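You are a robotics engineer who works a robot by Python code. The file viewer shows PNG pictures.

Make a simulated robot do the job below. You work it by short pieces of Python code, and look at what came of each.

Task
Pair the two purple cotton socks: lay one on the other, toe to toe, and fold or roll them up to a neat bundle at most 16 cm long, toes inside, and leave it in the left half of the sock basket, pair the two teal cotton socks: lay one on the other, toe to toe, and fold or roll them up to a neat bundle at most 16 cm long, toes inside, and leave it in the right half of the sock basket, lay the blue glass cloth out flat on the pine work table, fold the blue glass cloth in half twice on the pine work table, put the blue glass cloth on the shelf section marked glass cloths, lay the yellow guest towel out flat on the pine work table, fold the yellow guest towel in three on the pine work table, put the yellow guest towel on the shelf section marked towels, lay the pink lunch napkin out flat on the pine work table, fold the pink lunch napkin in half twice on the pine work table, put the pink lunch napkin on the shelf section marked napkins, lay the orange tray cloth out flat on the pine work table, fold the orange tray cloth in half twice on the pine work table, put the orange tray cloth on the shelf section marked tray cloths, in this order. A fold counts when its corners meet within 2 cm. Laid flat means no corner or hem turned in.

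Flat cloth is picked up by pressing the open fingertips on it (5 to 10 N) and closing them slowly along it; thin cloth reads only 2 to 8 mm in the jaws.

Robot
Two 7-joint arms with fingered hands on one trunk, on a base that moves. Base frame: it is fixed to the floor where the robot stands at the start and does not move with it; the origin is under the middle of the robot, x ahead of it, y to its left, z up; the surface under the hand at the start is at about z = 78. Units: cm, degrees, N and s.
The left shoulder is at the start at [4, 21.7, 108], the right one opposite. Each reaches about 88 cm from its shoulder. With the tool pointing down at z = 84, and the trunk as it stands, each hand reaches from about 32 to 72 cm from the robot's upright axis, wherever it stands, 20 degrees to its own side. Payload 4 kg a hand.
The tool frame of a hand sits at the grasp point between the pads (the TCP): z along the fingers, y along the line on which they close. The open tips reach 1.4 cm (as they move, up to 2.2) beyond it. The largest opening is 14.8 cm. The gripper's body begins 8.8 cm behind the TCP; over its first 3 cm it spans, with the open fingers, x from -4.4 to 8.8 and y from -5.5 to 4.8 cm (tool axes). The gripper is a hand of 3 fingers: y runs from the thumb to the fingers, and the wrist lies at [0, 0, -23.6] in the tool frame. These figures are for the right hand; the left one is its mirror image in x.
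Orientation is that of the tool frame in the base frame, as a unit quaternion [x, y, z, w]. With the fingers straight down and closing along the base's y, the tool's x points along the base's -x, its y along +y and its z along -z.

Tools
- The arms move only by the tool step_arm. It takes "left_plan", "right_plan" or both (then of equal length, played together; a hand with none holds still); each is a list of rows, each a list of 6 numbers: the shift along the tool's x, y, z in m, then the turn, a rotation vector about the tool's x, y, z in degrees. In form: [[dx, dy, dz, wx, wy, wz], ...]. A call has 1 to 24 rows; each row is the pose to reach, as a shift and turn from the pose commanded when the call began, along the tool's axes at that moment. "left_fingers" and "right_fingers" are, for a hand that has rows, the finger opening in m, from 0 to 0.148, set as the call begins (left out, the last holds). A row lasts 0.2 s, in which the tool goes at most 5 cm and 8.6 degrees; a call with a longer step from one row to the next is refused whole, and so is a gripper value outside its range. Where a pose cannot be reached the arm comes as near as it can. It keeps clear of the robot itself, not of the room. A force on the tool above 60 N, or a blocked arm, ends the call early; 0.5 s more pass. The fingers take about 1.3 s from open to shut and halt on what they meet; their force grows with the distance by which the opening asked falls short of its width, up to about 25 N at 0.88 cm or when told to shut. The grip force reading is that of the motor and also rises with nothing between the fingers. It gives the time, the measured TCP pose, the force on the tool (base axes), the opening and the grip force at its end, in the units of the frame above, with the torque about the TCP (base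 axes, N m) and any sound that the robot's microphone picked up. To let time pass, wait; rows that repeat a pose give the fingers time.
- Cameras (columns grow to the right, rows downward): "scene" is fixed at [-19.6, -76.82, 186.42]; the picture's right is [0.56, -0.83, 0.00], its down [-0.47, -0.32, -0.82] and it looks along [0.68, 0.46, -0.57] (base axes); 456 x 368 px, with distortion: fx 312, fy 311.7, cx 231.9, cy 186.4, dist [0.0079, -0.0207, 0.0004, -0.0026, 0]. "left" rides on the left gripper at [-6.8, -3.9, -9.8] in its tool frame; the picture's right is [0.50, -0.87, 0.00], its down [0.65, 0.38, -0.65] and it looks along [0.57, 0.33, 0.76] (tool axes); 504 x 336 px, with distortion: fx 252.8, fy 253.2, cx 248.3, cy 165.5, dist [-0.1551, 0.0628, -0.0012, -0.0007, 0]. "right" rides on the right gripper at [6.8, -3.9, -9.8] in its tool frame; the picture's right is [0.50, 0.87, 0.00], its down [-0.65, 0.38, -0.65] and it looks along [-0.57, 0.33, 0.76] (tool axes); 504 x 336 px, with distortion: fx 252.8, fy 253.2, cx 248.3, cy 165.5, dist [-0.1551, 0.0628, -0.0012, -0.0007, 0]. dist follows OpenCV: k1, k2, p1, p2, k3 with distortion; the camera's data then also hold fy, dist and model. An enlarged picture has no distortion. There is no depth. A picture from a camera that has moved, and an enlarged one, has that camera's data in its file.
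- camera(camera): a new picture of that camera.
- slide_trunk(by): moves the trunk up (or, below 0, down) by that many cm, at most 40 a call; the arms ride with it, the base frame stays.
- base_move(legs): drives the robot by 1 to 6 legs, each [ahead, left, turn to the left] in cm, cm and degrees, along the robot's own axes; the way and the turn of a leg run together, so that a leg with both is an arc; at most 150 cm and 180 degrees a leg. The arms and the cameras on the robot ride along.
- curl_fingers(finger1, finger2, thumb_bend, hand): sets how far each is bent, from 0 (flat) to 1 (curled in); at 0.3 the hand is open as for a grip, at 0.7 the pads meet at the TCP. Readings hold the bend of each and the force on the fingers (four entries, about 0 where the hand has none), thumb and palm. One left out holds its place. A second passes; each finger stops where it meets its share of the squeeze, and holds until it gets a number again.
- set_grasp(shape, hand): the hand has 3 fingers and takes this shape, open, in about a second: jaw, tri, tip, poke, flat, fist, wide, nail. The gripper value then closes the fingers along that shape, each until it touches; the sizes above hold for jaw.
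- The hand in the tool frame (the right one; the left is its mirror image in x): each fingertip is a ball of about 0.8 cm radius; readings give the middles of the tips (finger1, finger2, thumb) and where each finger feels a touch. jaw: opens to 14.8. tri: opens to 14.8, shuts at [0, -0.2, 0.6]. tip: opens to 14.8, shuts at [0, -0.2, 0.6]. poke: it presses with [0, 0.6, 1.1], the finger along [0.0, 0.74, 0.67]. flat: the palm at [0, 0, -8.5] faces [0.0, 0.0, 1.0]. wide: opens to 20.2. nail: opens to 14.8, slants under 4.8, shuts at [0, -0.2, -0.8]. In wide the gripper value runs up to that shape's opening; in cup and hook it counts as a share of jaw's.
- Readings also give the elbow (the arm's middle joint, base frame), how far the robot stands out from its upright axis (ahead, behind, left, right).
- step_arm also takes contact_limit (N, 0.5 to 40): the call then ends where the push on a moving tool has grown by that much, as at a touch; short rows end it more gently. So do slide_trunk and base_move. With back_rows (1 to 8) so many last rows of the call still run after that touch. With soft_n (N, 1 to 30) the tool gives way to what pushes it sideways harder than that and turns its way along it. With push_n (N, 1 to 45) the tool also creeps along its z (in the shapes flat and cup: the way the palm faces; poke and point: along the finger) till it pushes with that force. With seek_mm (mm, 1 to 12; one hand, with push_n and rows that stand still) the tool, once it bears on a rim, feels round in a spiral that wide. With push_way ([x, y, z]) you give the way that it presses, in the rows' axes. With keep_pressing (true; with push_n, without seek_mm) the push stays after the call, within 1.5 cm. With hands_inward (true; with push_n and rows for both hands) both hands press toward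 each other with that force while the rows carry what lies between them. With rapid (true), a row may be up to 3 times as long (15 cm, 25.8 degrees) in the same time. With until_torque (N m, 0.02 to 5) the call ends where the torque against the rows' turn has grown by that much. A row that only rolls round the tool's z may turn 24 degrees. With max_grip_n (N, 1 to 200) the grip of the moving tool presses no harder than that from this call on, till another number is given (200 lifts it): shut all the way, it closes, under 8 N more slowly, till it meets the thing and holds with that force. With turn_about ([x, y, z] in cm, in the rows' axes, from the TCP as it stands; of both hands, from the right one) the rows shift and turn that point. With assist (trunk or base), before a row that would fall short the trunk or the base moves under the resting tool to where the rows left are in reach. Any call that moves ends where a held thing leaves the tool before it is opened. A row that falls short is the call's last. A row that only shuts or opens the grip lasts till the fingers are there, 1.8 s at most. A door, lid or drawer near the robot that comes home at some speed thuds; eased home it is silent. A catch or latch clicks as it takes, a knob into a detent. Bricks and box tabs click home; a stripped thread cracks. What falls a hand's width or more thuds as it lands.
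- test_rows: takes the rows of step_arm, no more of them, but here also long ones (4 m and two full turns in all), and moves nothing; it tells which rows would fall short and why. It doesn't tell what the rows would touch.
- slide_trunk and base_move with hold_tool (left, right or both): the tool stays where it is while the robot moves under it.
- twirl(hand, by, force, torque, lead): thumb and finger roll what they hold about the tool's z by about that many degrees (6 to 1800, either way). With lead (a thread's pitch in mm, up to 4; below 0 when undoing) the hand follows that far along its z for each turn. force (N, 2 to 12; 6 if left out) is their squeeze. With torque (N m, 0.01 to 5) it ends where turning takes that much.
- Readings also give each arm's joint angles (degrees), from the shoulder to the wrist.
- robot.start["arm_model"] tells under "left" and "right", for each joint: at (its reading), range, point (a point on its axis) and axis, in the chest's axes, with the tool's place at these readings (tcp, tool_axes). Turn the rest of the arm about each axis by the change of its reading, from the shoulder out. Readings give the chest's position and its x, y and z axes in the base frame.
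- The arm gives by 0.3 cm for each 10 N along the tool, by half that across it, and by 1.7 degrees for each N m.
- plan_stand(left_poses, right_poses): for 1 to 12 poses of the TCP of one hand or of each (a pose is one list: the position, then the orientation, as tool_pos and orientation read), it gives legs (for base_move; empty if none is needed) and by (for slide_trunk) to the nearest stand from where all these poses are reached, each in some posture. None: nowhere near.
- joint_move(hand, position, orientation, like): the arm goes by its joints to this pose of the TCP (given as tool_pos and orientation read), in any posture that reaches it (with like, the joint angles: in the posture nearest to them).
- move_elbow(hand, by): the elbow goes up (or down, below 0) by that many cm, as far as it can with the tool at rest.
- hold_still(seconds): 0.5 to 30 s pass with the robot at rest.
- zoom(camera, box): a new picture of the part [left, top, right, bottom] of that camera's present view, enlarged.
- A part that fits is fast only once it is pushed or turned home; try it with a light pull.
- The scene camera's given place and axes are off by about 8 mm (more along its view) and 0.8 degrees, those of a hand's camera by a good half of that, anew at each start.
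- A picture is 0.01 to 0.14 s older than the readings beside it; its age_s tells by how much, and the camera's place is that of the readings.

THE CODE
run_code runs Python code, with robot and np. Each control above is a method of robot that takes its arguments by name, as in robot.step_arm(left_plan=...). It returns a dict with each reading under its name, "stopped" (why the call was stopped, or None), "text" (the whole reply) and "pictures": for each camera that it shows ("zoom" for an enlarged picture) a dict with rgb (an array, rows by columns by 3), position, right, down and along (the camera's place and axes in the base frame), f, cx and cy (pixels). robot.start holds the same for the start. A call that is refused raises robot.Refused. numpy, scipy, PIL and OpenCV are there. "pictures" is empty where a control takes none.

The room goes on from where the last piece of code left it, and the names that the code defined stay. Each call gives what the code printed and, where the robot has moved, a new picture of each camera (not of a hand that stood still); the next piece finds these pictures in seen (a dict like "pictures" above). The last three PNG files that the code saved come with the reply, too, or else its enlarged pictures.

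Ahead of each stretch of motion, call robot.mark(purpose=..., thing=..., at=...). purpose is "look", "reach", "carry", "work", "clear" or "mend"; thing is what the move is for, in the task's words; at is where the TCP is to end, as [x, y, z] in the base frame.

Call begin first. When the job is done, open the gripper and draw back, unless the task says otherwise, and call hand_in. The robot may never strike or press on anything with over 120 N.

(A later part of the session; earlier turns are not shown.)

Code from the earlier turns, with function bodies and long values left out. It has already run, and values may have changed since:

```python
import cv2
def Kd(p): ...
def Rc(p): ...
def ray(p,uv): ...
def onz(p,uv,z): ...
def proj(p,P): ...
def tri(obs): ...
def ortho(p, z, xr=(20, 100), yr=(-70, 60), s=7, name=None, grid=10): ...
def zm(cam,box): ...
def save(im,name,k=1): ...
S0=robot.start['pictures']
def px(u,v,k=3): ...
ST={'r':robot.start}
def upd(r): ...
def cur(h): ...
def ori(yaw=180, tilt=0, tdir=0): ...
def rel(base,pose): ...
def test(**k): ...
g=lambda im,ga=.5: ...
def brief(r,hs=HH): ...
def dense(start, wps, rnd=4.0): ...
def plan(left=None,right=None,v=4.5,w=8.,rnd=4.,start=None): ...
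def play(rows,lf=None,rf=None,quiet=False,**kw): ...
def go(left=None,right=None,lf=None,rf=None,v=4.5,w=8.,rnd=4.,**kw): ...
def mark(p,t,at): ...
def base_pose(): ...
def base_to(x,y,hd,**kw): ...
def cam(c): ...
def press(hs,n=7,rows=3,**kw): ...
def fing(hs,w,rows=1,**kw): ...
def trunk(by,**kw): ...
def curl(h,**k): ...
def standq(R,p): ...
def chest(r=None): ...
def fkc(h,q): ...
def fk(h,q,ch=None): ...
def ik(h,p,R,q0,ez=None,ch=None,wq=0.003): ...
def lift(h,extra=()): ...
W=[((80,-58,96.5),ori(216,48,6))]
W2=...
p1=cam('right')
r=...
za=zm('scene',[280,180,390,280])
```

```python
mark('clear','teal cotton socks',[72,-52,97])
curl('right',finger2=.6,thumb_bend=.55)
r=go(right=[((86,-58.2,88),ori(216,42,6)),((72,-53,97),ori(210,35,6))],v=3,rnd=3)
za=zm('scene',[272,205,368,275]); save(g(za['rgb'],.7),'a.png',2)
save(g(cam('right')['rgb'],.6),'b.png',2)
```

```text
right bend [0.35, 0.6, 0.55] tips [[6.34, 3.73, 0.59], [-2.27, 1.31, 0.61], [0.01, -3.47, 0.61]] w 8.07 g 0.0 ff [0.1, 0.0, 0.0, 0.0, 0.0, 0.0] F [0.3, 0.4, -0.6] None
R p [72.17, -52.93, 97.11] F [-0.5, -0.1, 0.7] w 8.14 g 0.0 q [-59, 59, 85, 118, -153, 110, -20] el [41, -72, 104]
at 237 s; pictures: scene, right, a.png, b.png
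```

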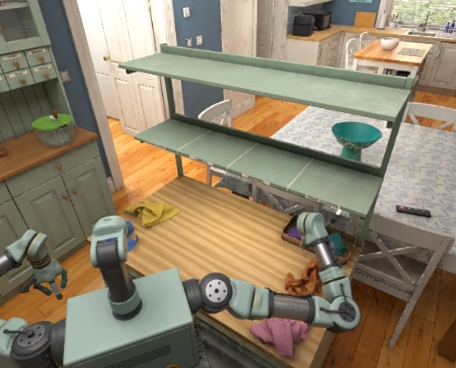

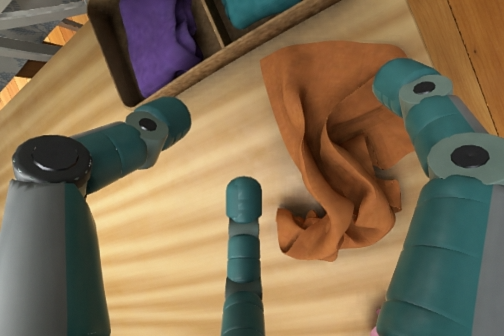

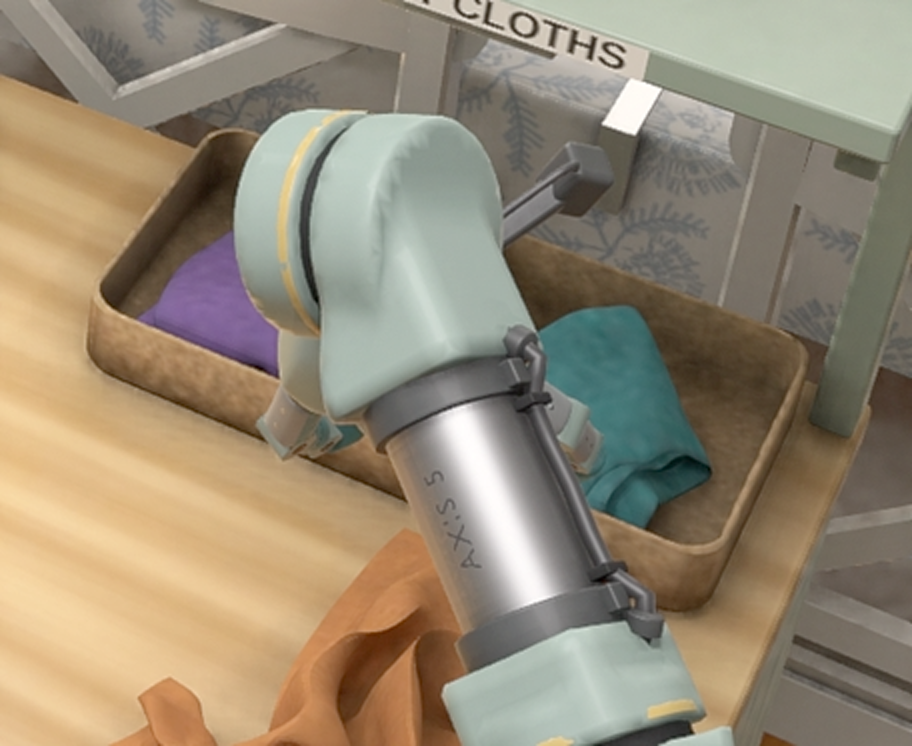

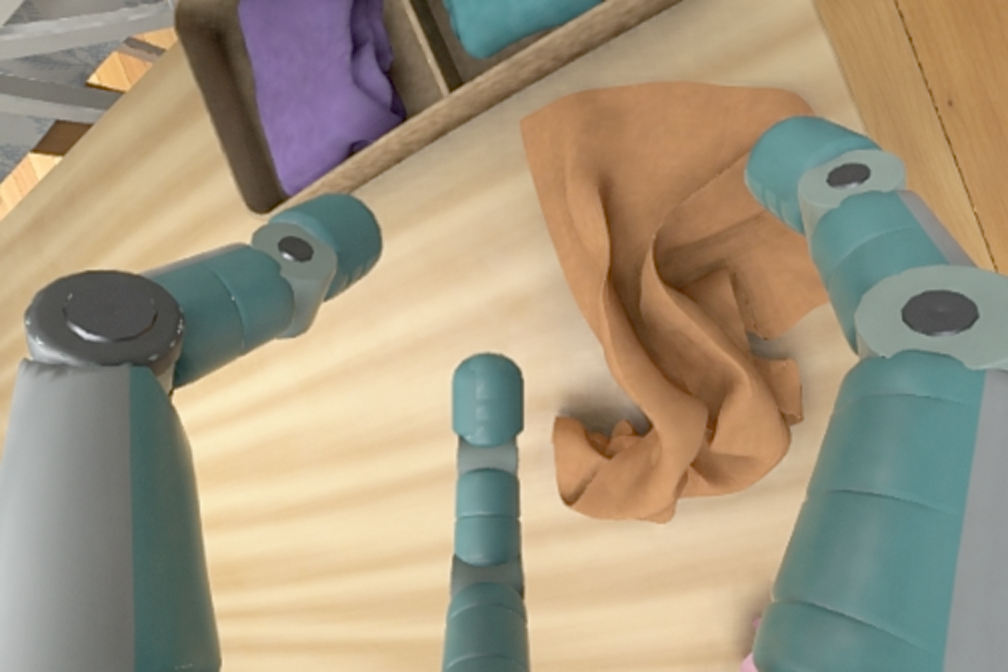

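```python
mark('reach','blue glass cloth',[44.5,30,91])
r=base_to(2,3,0); brief(r)
za=zm('scene',[272,205,368,275]); save(g(za['rgb'],.7),'a.png',2)
save(g(zm('scene',[80,190,190,275])['rgb'],.7),'b.png',2)
save(g(cam('left')['rgb'],.7),'c.png',2)
```

```text
base [1.98, 2.04, 0.9] None
L p [43.65, 29.7, 90.71] F [-0.1, 0.0, -0.2] w 3.37 g 0.0 q [83, 56, -78, 120, -131, 121, 102] el [28, 53, 111]
R p [27.06, -66.8, 97.02] F [0.5, -0.6, 1.1] w 8.14 g 0.1 q [-59, 59, 85, 118, -153, 110, -20] el [-7, -53, 104]
at 240 s; pictures: scene, right, left, a.png, b.png, c.png
```

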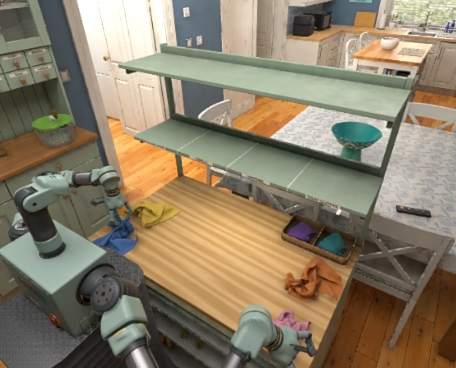

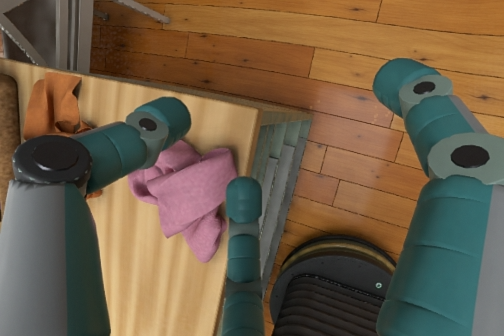

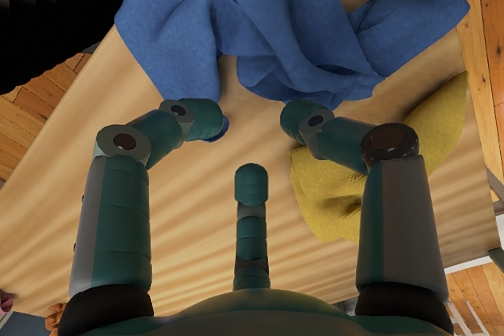

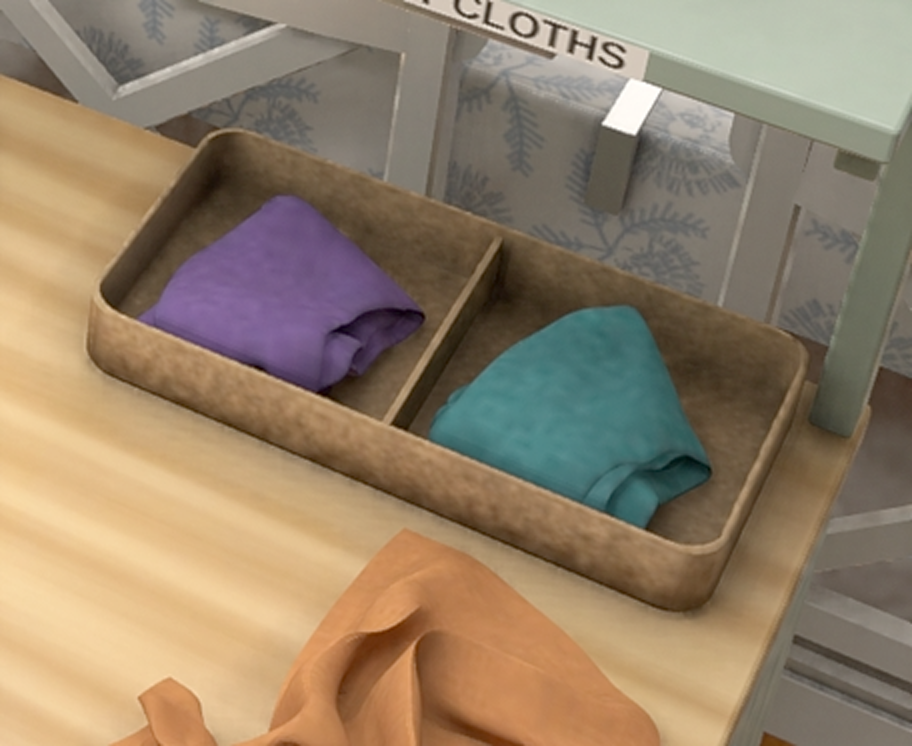

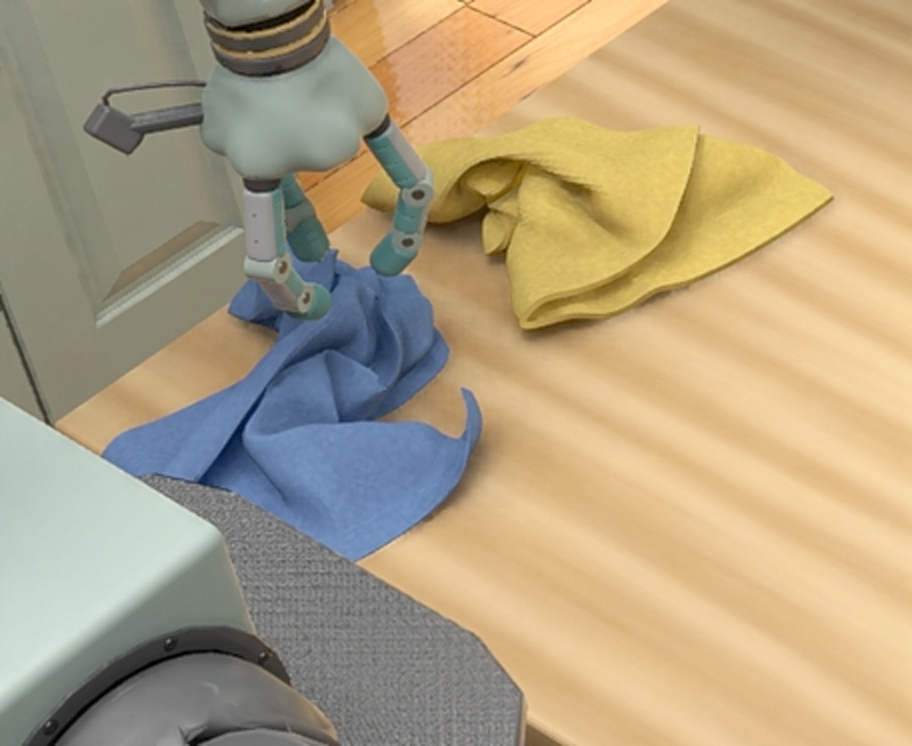

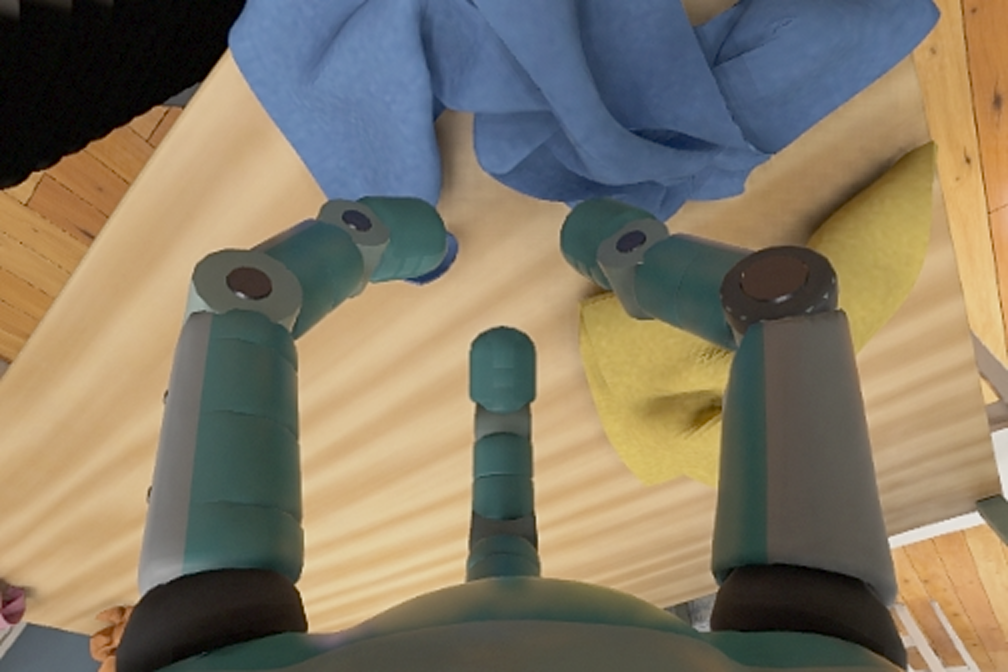

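```python
ortho(za,81,(80,104),(-70,-30),22,'o1.png',grid=5)
tp=(46,-6,97); R=ori(150)
qt,e,pts=ik('right',tp,R,[90,20,-78,90,-135,130,45],115); print(qt.round(),e)
q0=np.array(ST['r']['right_joint angles'])
for t in np.linspace(0,1,9):
    p,RR,pts=fk('right',q0+(qt-q0)*t); print(round(t,2),p.round(),'el',pts[3].round(),'wr',pts[5].round())
```

```text
[  92.   26.  -78.  109. -129.  127.   69.] 0.0017022344268449912
0.0 [ 27. -67.  97.] el [ -7. -53. 104.] wr [ 17. -57. 117.]
0.12 [ 30. -60.  89.] el [ -5. -51.  98.] wr [ 20. -56. 110.]
0.25 [ 36. -50.  83.] el [  1. -49.  92.] wr [ 26. -53. 104.]
0.38 [ 42. -38.  82.] el [  8. -47.  89.] wr [ 33. -48. 102.]
0.5 [ 47. -26.  84.] el [ 17. -44.  88.] wr [ 40. -40. 103.]
0.62 [ 48. -16.  88.] el [ 26. -41.  91.] wr [ 46. -30. 107.]
0.75 [48. -8. 92.] el [ 33. -38.  97.] wr [ 48. -21. 112.]
0.88 [46. -5. 95.] el [ 38. -35. 105.] wr [ 48. -12. 117.]
1.0 [46. -6. 97.] el [ 40. -33. 115.] wr [ 46.  -6. 121.]
at 240 s; pictures: o1.png
```

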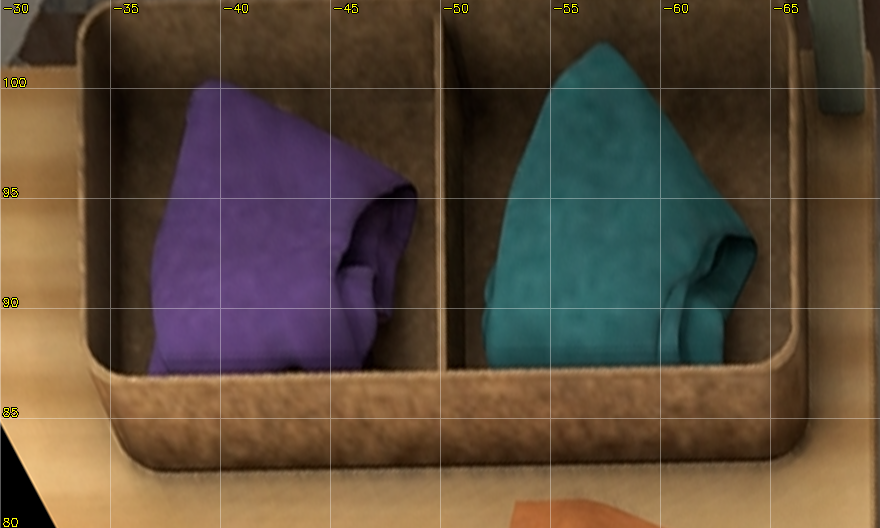

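```python
za=zm('scene',[105,215,155,260]); save(g(za['rgb'],.7),'a.png',1.8)
def crop(im,box,k): 
    x0,y0,x1,y1=box; return cv2.resize(im[y0:y1,x0:x1],None,fx=k,fy=k,interpolation=cv2.INTER_CUBIC)
save(g(crop(S0['left']['rgb'],(90,100,290,220),5),.7),'b.png')
save(g(zm('left',[130,40,270,170])['rgb'],.6),'c.png',1.6)
zb=zm('scene',[80,190,190,275])
print(tri([(zb,px(464,388,2)),(S0['left'],px(433,254,2))]))
```

```text
(array([46.73, 23.95, 80.41]), [0.1590557574507544, 0.1590557574507541])
at 240 s; pictures: a.png, b.png, c.png
```

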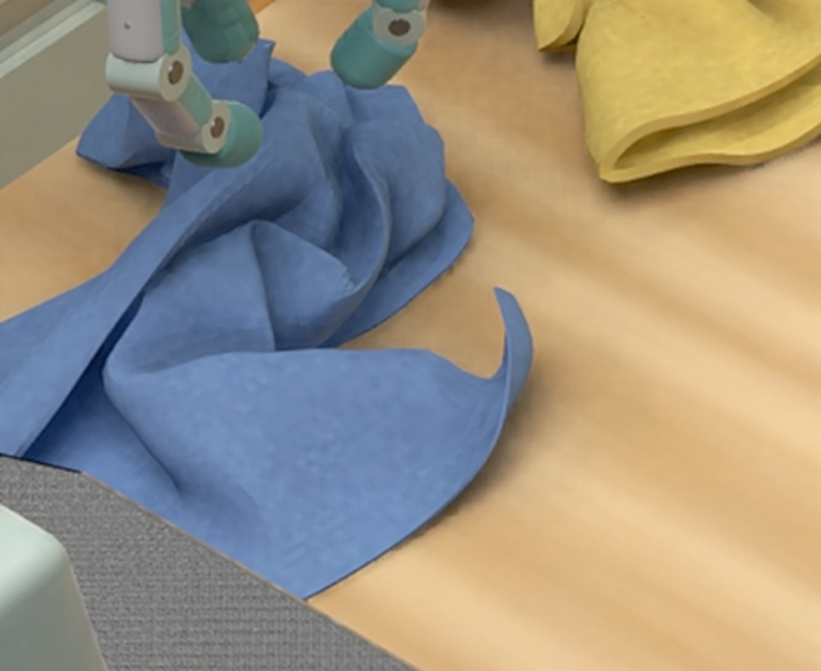

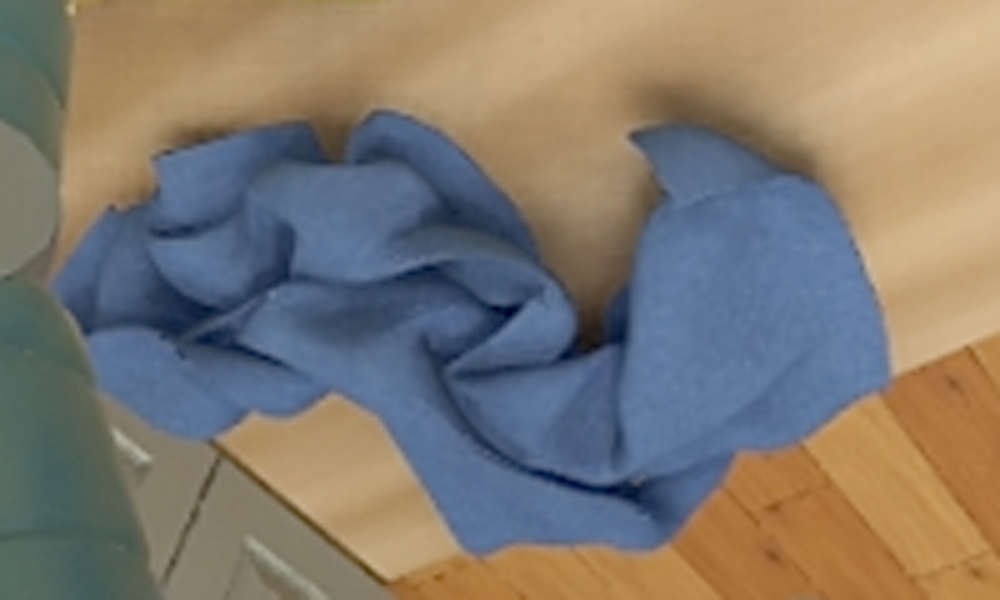

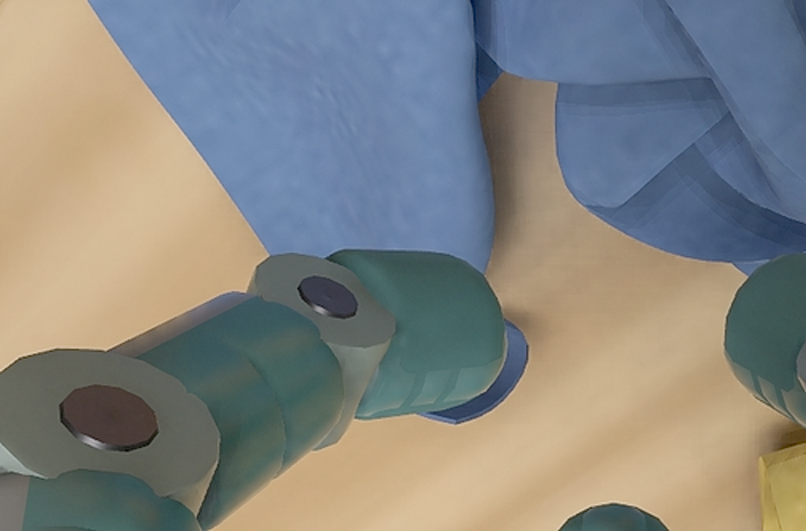

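```python
mark('reach','blue glass cloth',[45,25,84.5])
r=go(left=[((45,25.3,86),ori(160))],lf=5.5)
curl('left',finger1=.2,finger2=.55,thumb_bend=.55)
pl=cam('left')
ortho(pl,79,(34,56),(12,38),30,'o1.png',grid=5)
ortho(S0['left'],79,(34,56),(12,38),30,'o2.png',grid=5);
save(g(pl['rgb'],.7),'c.png',2)
```

```text
L p [44.88, 25.18, 85.96] F [-0.4, -0.1, -0.1] w 5.39 g 0.1 q [88, 50, -94, 118, -126, 104, 15] el [31, 50, 112]
left bend [0.31, 0.55, 0.55] tips [[-6.93, 3.96, 0.51], [3.15, 1.7, 0.55], [-0.08, -3.66, 0.66]] w 8.72 g 0.0 ff [0.0, 0.0, 0.0, 0.0, 0.0, 0.1] F [-0.4, 0.9, -0.3] None
at 245 s; pictures: scene, left, o1.png, o2.png, c.png
```

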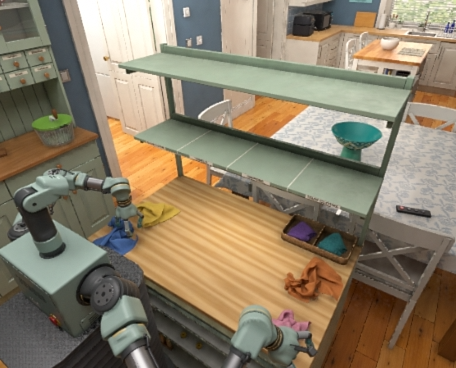

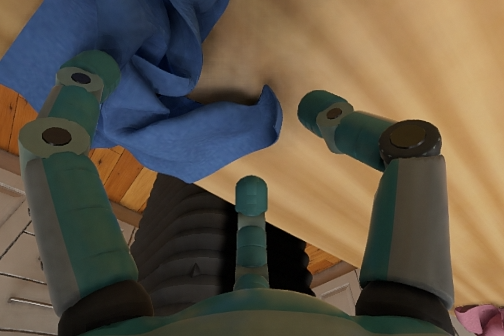

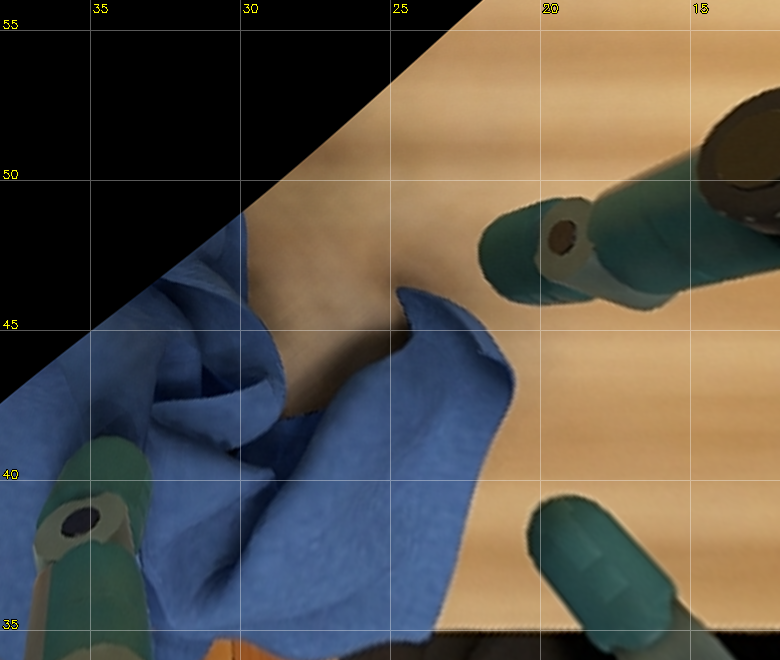

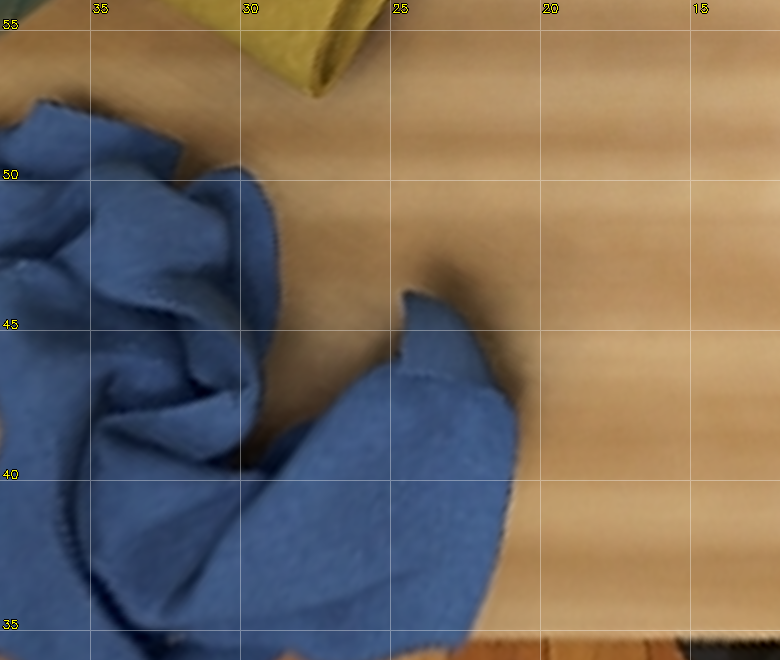

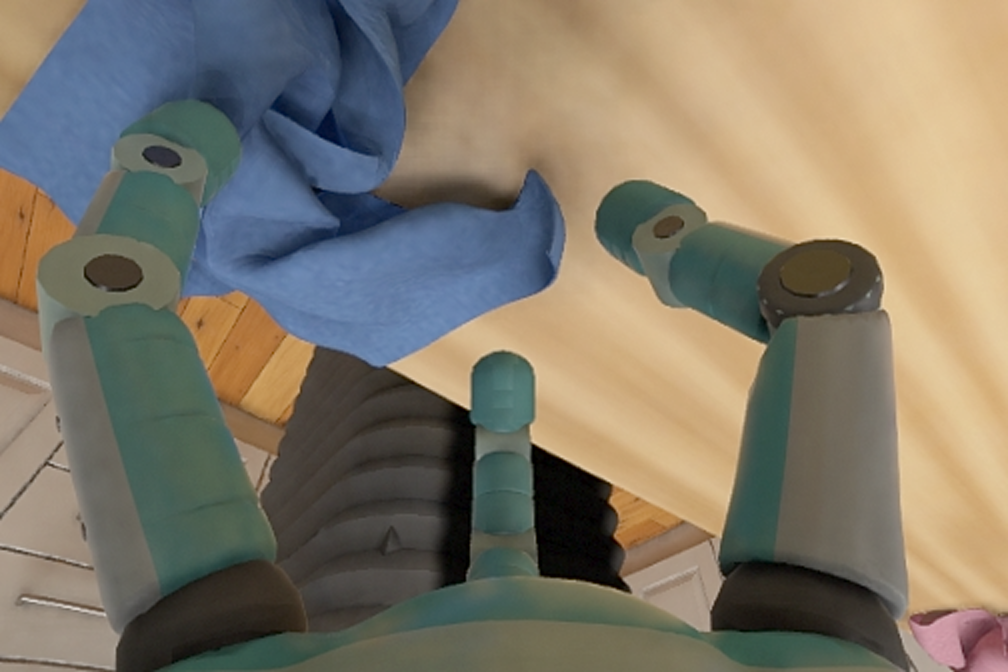

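```python
curl('left',finger1=.2,finger2=.59,thumb_bend=.57)
r=go(left=[((45.6,23.6,83),ori(118)),((45.6,23.6,79.75),ori(118))],v=3,rnd=1.5)
p1=cam('left')
curl('left',finger2=.75,thumb_bend=.75)
p2=cam('left')
mark('carry','blue glass cloth',[46,22,87])
r=play(lift('left',[(0,-.3,4),(.2,-1,7)])); print(r['left_bend'],r['left_fingertips'])
save(g(np.hstack([p1['rgb'],p2['rgb']]),.7),'l.png',1.5)
save(g(zm('left',[170,70,340,230])['rgb'],.6),'c.png',1.6)
```

```text
left bend [0.2, 0.59, 0.56] tips [[-8.07, 4.73, -0.04], [2.5, 1.53, 0.62], [0.01, -3.4, 0.58]] w 9.94 g 0.0 ff [0.0, 0.0, 0.0, 0.1, 0.1, 0.0] F [0.5, -0.1, -0.2] None
L p [45.54, 23.64, 79.76] F [0.1, 1.2, 1.2] w 9.96 g 0.0 q [85, 45, -102, 114, -127, 93, -20] el [33, 48, 110]
left bend [0.2, 0.69, 0.71] tips [[-8.07, 4.73, -0.04], [0.79, 0.74, 0.42], [-0.02, -0.51, 0.39]] w 8.18 g 0.0 ff [0.0, 0.1, 0.1, 0.0, 0.1, 0.0] F [0.5, 0.6, 0.3] None
L p [45.62, 22.84, 86.7] F [0.2, 0.3, -0.2] w 8.1 g 0.1 q [93, 45, -99, 116, -122, 100, -22] el [34, 48, 114]
[0.2, 0.69, 0.72] [[-8.07, 4.73, -0.04], [0.74, 0.9, 0.51], [0.04, -0.35, 0.36]]
at 252 s; pictures: scene, left, l.png, c.png
```

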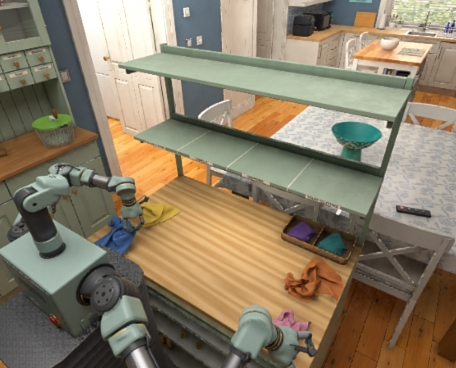

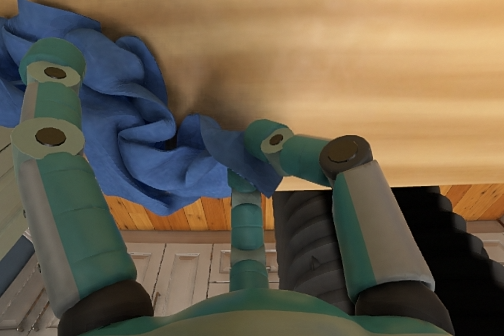

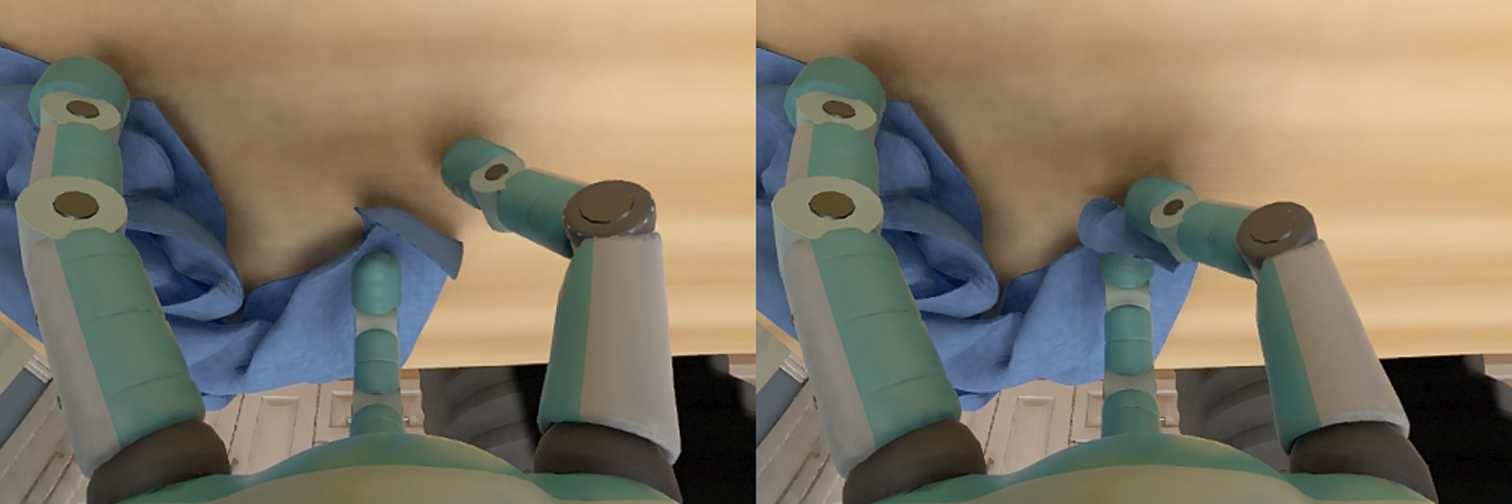

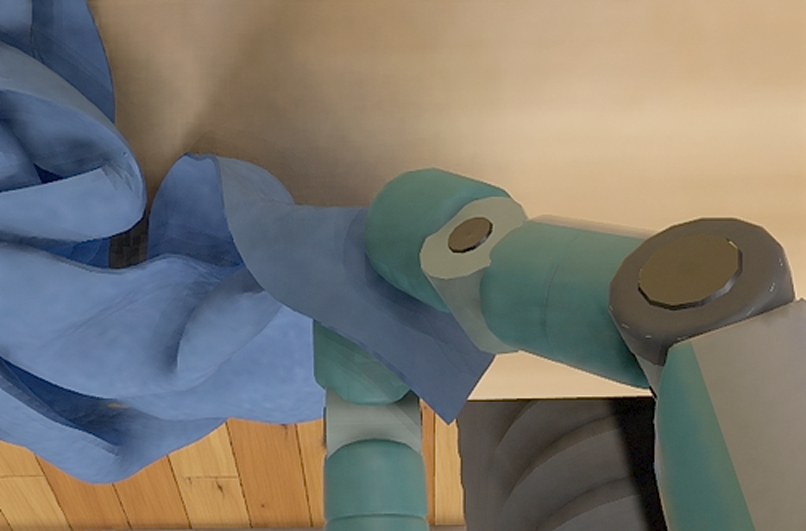

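```python
mark('carry','blue glass cloth',[48,8,128])
go(left=[((47,20,100),ori(125)),((48,8,110),ori(140))],v=4)
r=trunk(19); brief(r)
za=zm('scene',[120,130,240,290]); save(g(za['rgb'],.7),'a.png',1.8)
```

```text
L p [47.92, 8.08, 110.1] F [-1.2, 0.3, -0.1] w 8.06 g 0.1 q [116, 20, -89, 92, -107, 122, -8] el [37, 34, 128]
chest [2.2, 1.82, 131.78] None
L p [48.04, 7.93, 128.99] F [0.0, -0.4, -0.3] w 8.13 g 0.0 q [116, 20, -89, 92, -107, 122, -8] el [38, 34, 147]
R p [26.99, -66.84, 116.12] F [-0.2, -0.3, 0.1] w 8.14 g 0.0 q [-59, 59, 85, 118, -153, 110, -20] el [-7, -52, 123]
at 258 s; pictures: scene, right, left, a.png
```

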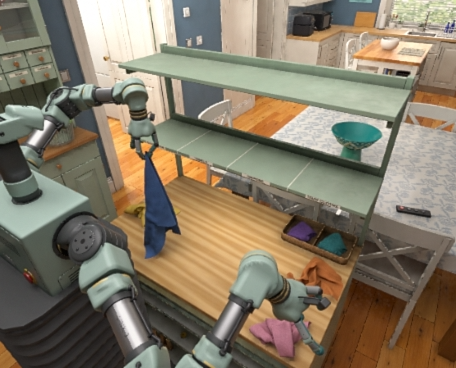

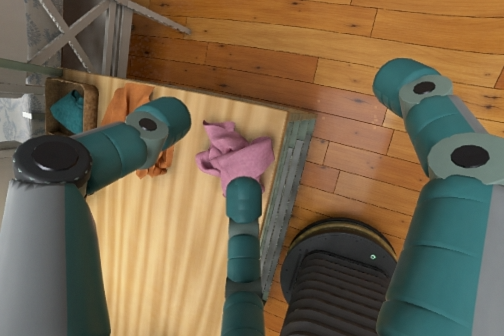

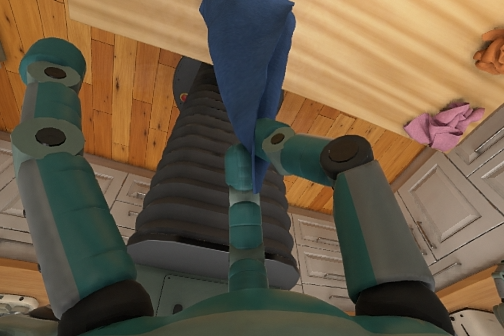

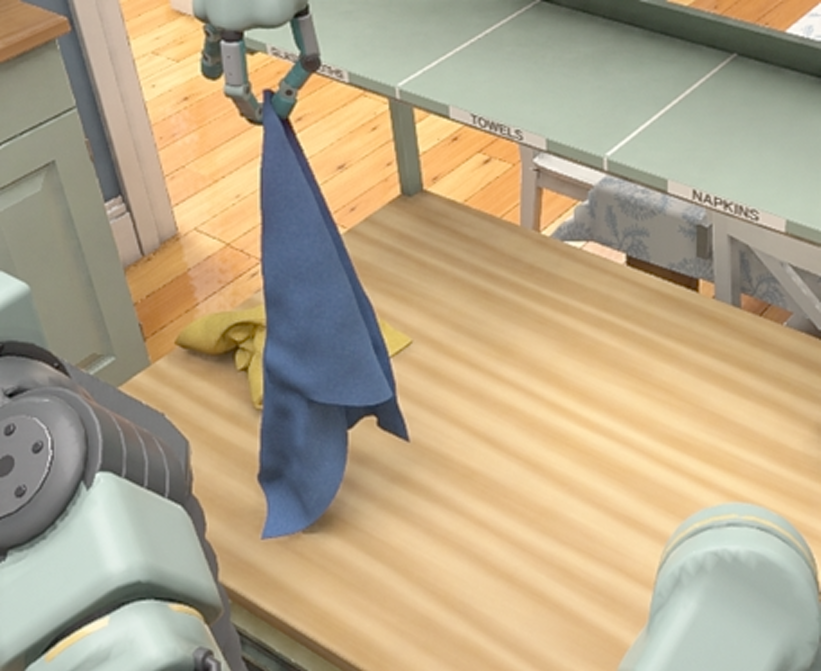

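```python
tp=(50,-22,112); R=ori(150,25,90)
qt,e,pts=ik('right',tp,R,[70,40,-70,100,-120,110,45],125); print(qt.round(),e)
q0=np.array(ST['r']['right_joint angles'])
for t in np.linspace(0,1,7):
    p,RR,pts=fk('right',q0+(qt-q0)*t); print(round(t,2),p.round(),'el',pts[3].round(),'wr',pts[5].round())
mark('reach','blue glass cloth',tp)
def jmove(h,p,R,like):
    r=upd(robot.joint_move(hand=h,position=list(map(float,p)),orientation=list(map(float,R.as_quat())),like=list(map(float,like)))); brief(r,[h]); return r
try:
    jmove('right',tp,R,qt)
except robot.Refused as ex: print('refused',ex)
za=zm('scene',[120,130,240,290]); save(g(za['rgb'],.7),'a.png',1.8)
save(g(cam('right')['rgb'],.7),'b.png',2)
```

```text
[  69.   55.  -57.  102. -116.  110.   40.] 0.0004648723175613131
0.0 [ 27. -67. 116.] el [ -7. -53. 123.] wr [ 17. -57. 135.]
0.17 [ 33. -59. 108.] el [ -3. -52. 117.] wr [ 22. -56. 129.]
0.33 [ 39. -49. 105.] el [  4. -52. 114.] wr [ 29. -53. 125.]
0.5 [ 45. -39. 105.] el [ 11. -51. 113.] wr [ 36. -48. 124.]
0.67 [ 48. -30. 107.] el [ 18. -50. 115.] wr [ 43. -42. 126.]
0.83 [ 50. -24. 109.] el [ 24. -49. 119.] wr [ 47. -37. 129.]
1.0 [ 50. -22. 112.] el [ 29. -48. 125.] wr [ 50. -32. 133.]
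R p [50.04, -22.03, 112.11] F [0.3, -0.7, -0.6] w 8.14 g 0.1 q [69, 56, -56, 104, -116, 110, 41] el [28, -48, 125]
at 264 s; pictures: scene, right, a.png, b.png
```

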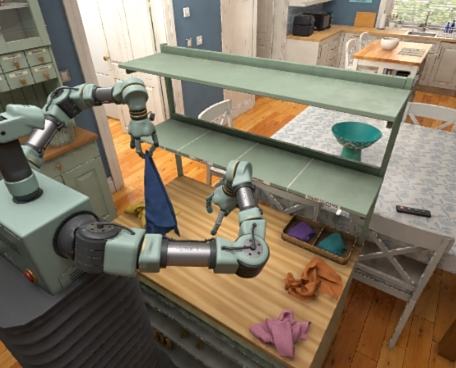

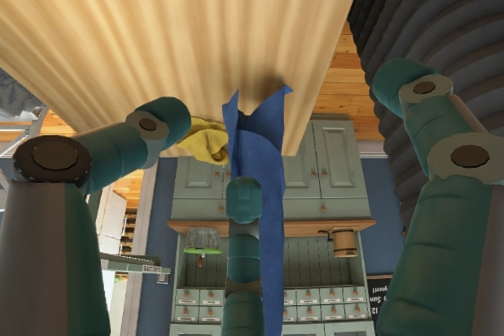

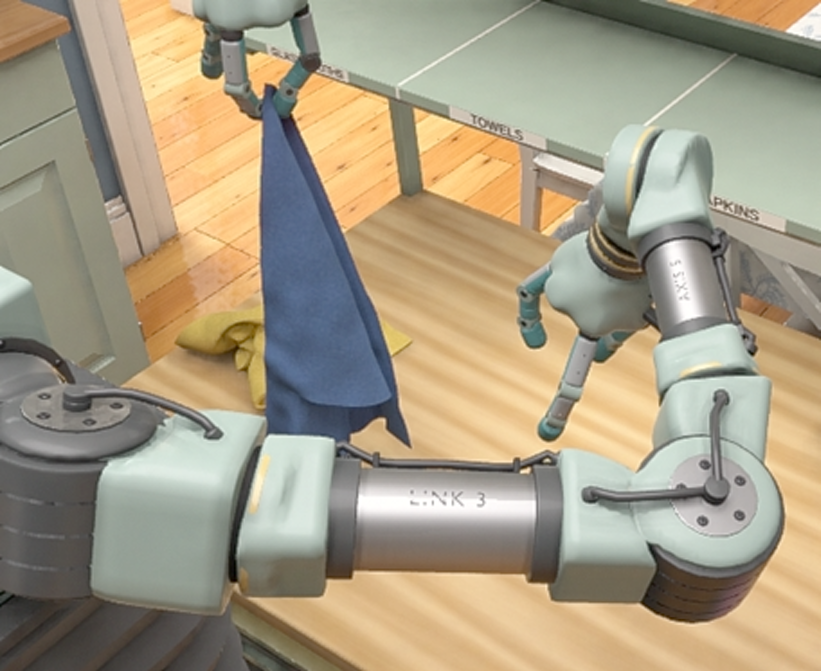

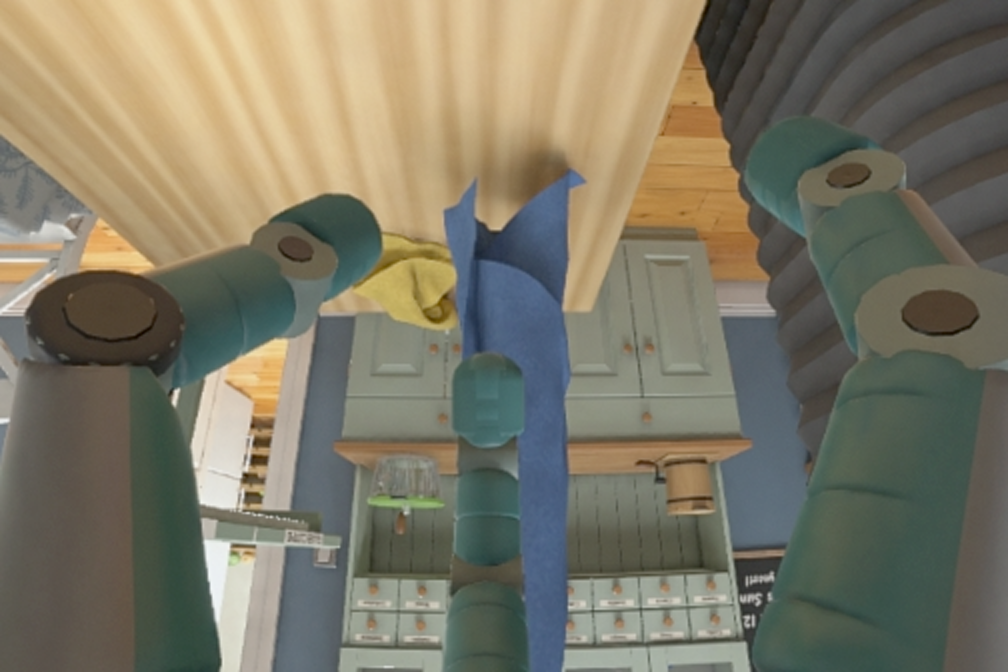

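```python
za=zm('scene',[140,185,200,245]); save(g(za['rgb'],.6),'a.png',1.8)
zb=zm('right',[200,70,310,190]); save(g(zb['rgb'],.6),'b.png',2)
```

```text
at 266 s; pictures: a.png, b.png
```

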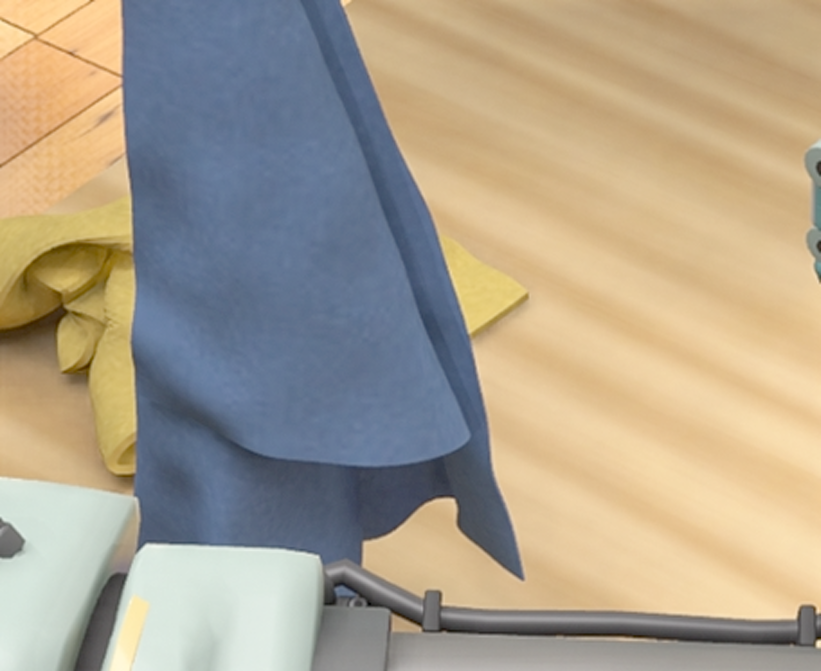

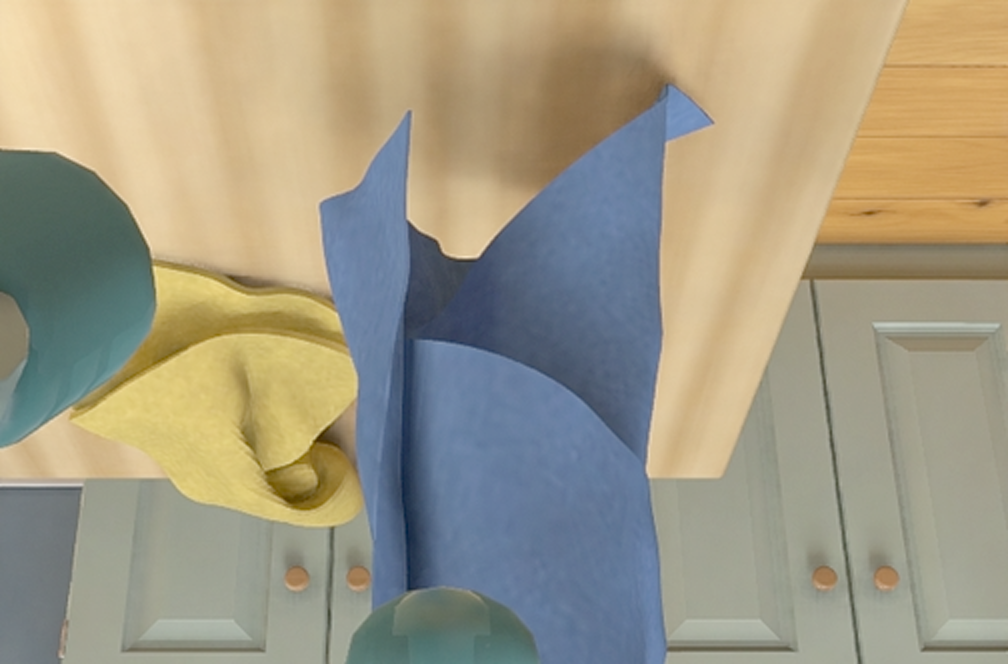

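```python
for n,a,b in (('low corner',(523,579),(410,110)),('high corner',(470,437),(405,340)),('edge kink',(458,525),(357,187)),('kink2',(455,498),(320,205))):
    print(n,tri([(za,px(*a,1.8)),(zb,px(*b,2))]))
print(cur('left')[0])
```

```text
low corner (array([51.69, -0.77, 88.59]), [0.26416230313210126, 0.26416230313210354])
high corner (array([51.66,  1.02, 95.5 ]), [0.43503750300444394, 0.43503750300446004])
edge kink (array([53.72,  4.77, 87.08]), [0.2964620156171415, 0.2964620156171302])
kink2 (array([55.16,  6.31, 86.68]), [0.2880312796765041, 0.28803127967650966])
[ 48.     7.9  129.08]
at 266 s; pictures: none, as the robot has not moved
```

```python
def tcp_for(h,mid,R,r=0.9,pair='t2'):
    # TCP that puts the middle of the two pinching tips at mid
    sx=1 if h=='right' else -1
    idle={'t2':np.array([.866*sx,.5,0]),'t1':np.array([-.866*sx,.5,0]),'12':np.array([0,-1.,0])}[pair]
    return np.array(mid,float)-R.apply(-idle*.5*r+[0,0,.5])
Rg=ori(190,68,70); mid=np.array([52.2,1.4,90.1])
pg=tcp_for('right',mid,Rg); pre=pg-Rg.apply([0,0,8.])
print(pg,pre)
mark('reach','blue glass cloth',pg)
r=test(right=[((50,-14,100),ori(175,45,78)),(pre,Rg),(pg,Rg)])
if 'every row' in r['text']:
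    go(right=[((50,-14,100),ori(175,45,78)),(pre,Rg)],rnd=6)
    curl('right',finger1=.25,finger2=.56,thumb_bend=.56)
    za=zm('scene',[140,185,200,245]); save(g(za['rgb'],.6),'a.png',1.8)
    save(g(cam('right')['rgb'],.7),'b.png',2)
    save(g(zm('left',[170,70,340,230])['rgb'],.6),'c.png',1.6)
```

```text
[51.98  0.81 89.87] [49.45 -6.16 92.87]
every row is in reach
right fingertips at the last pose, as now bent (base frame): [[51.1, -1.2, 82.7], [50.2, 2.6, 90.7], [55.3, 0.9, 91.2]]
R p [49.45, -6.18, 92.9] F [-0.6, 0.5, -0.6] w 8.14 g 0.1 q [19, 40, -40, 99, -94, 45, -14] el [18, -41, 105]
right bend [0.26, 0.56, 0.56] tips [[7.44, 4.26, 0.33], [-2.85, 1.71, 0.57], [0.0, -3.4, 0.62]] w 9.27 g 0.0 ff [0.1, 0.0, 0.0, 0.0, 0.1, 0.0] F [0.7, 0.0, 0.4] None
at 270 s; pictures: scene, right, a.png, b.png, c.png
```

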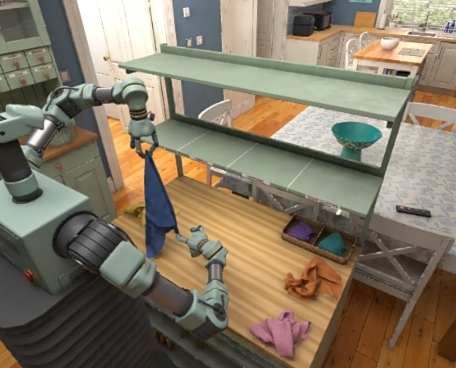

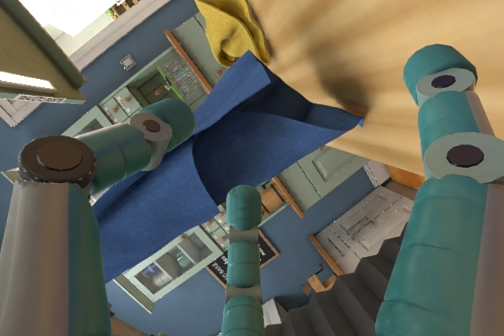

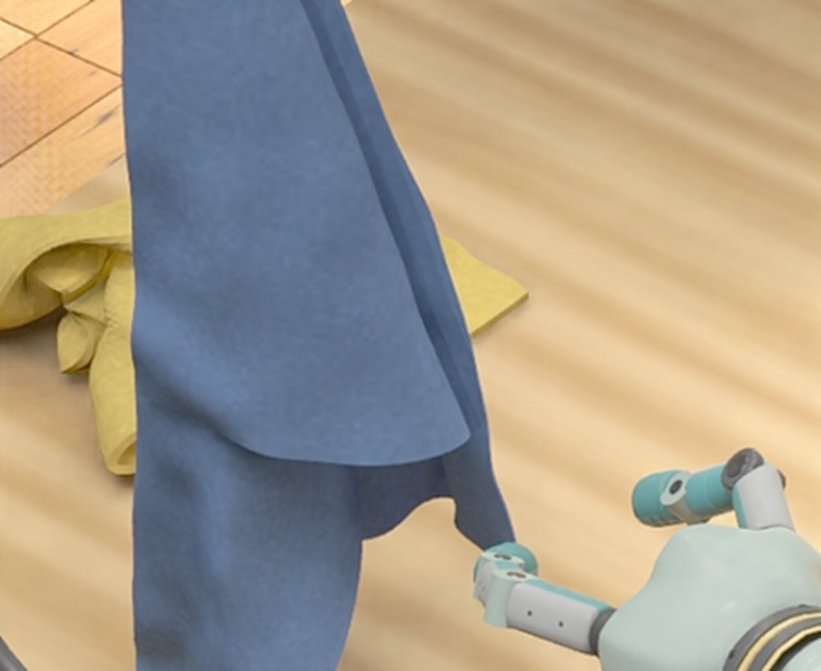

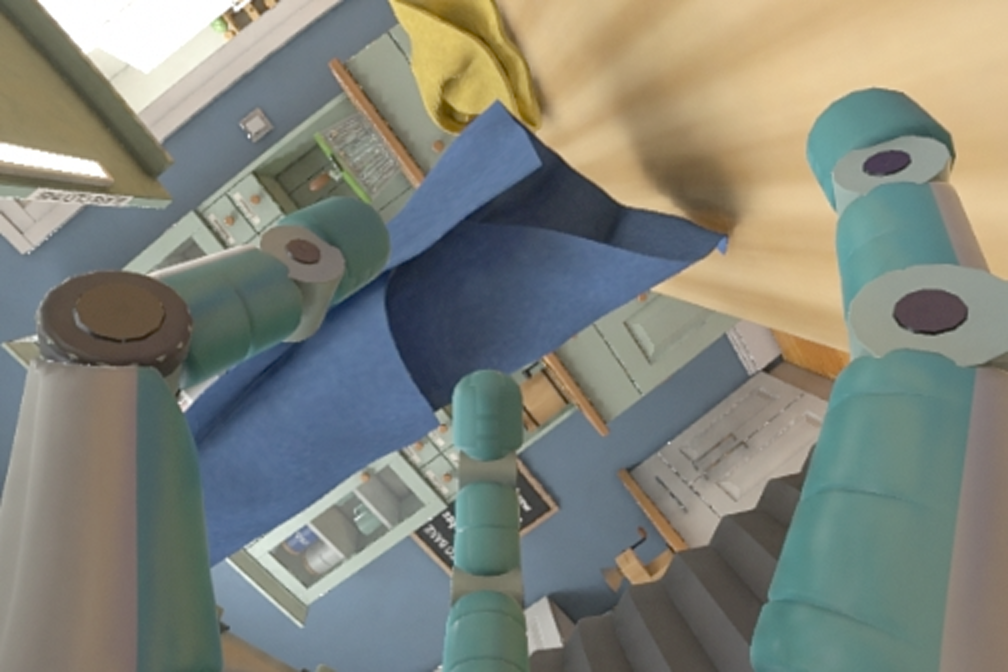

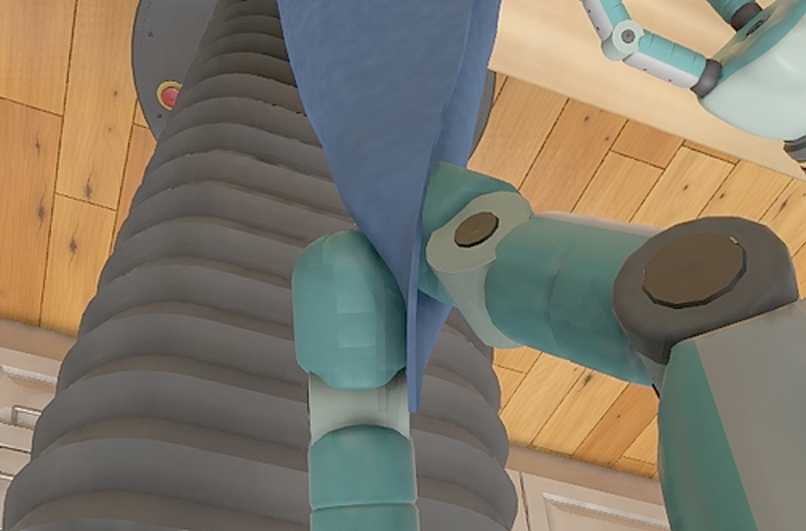

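```python
pr=cam('right')
X,e=tri([(za,px(523,579,1.8)),(zb,px(410,110,2)),(pr,px(541,166,2))]); print(X,e)
X2,e=tri([(zb,px(410,110,2)),(pr,px(541,166,2))]); print(X2,e)
print(tri([(zb,px(320,205,2)),(pr,px(497,101,2))]))
```

```text
[51.68 -0.76 88.57] [0.2536108594526904, 0.27507116996488723, 0.026611653591525022]
[51.72 -0.24 88.43] [0.07862198665780863, 0.07862198665781009]
(array([55.21,  6.74, 86.68]), [0.11481147416460027, 0.11481147416462167])
at 270 s; pictures: none, as the robot has not moved
```

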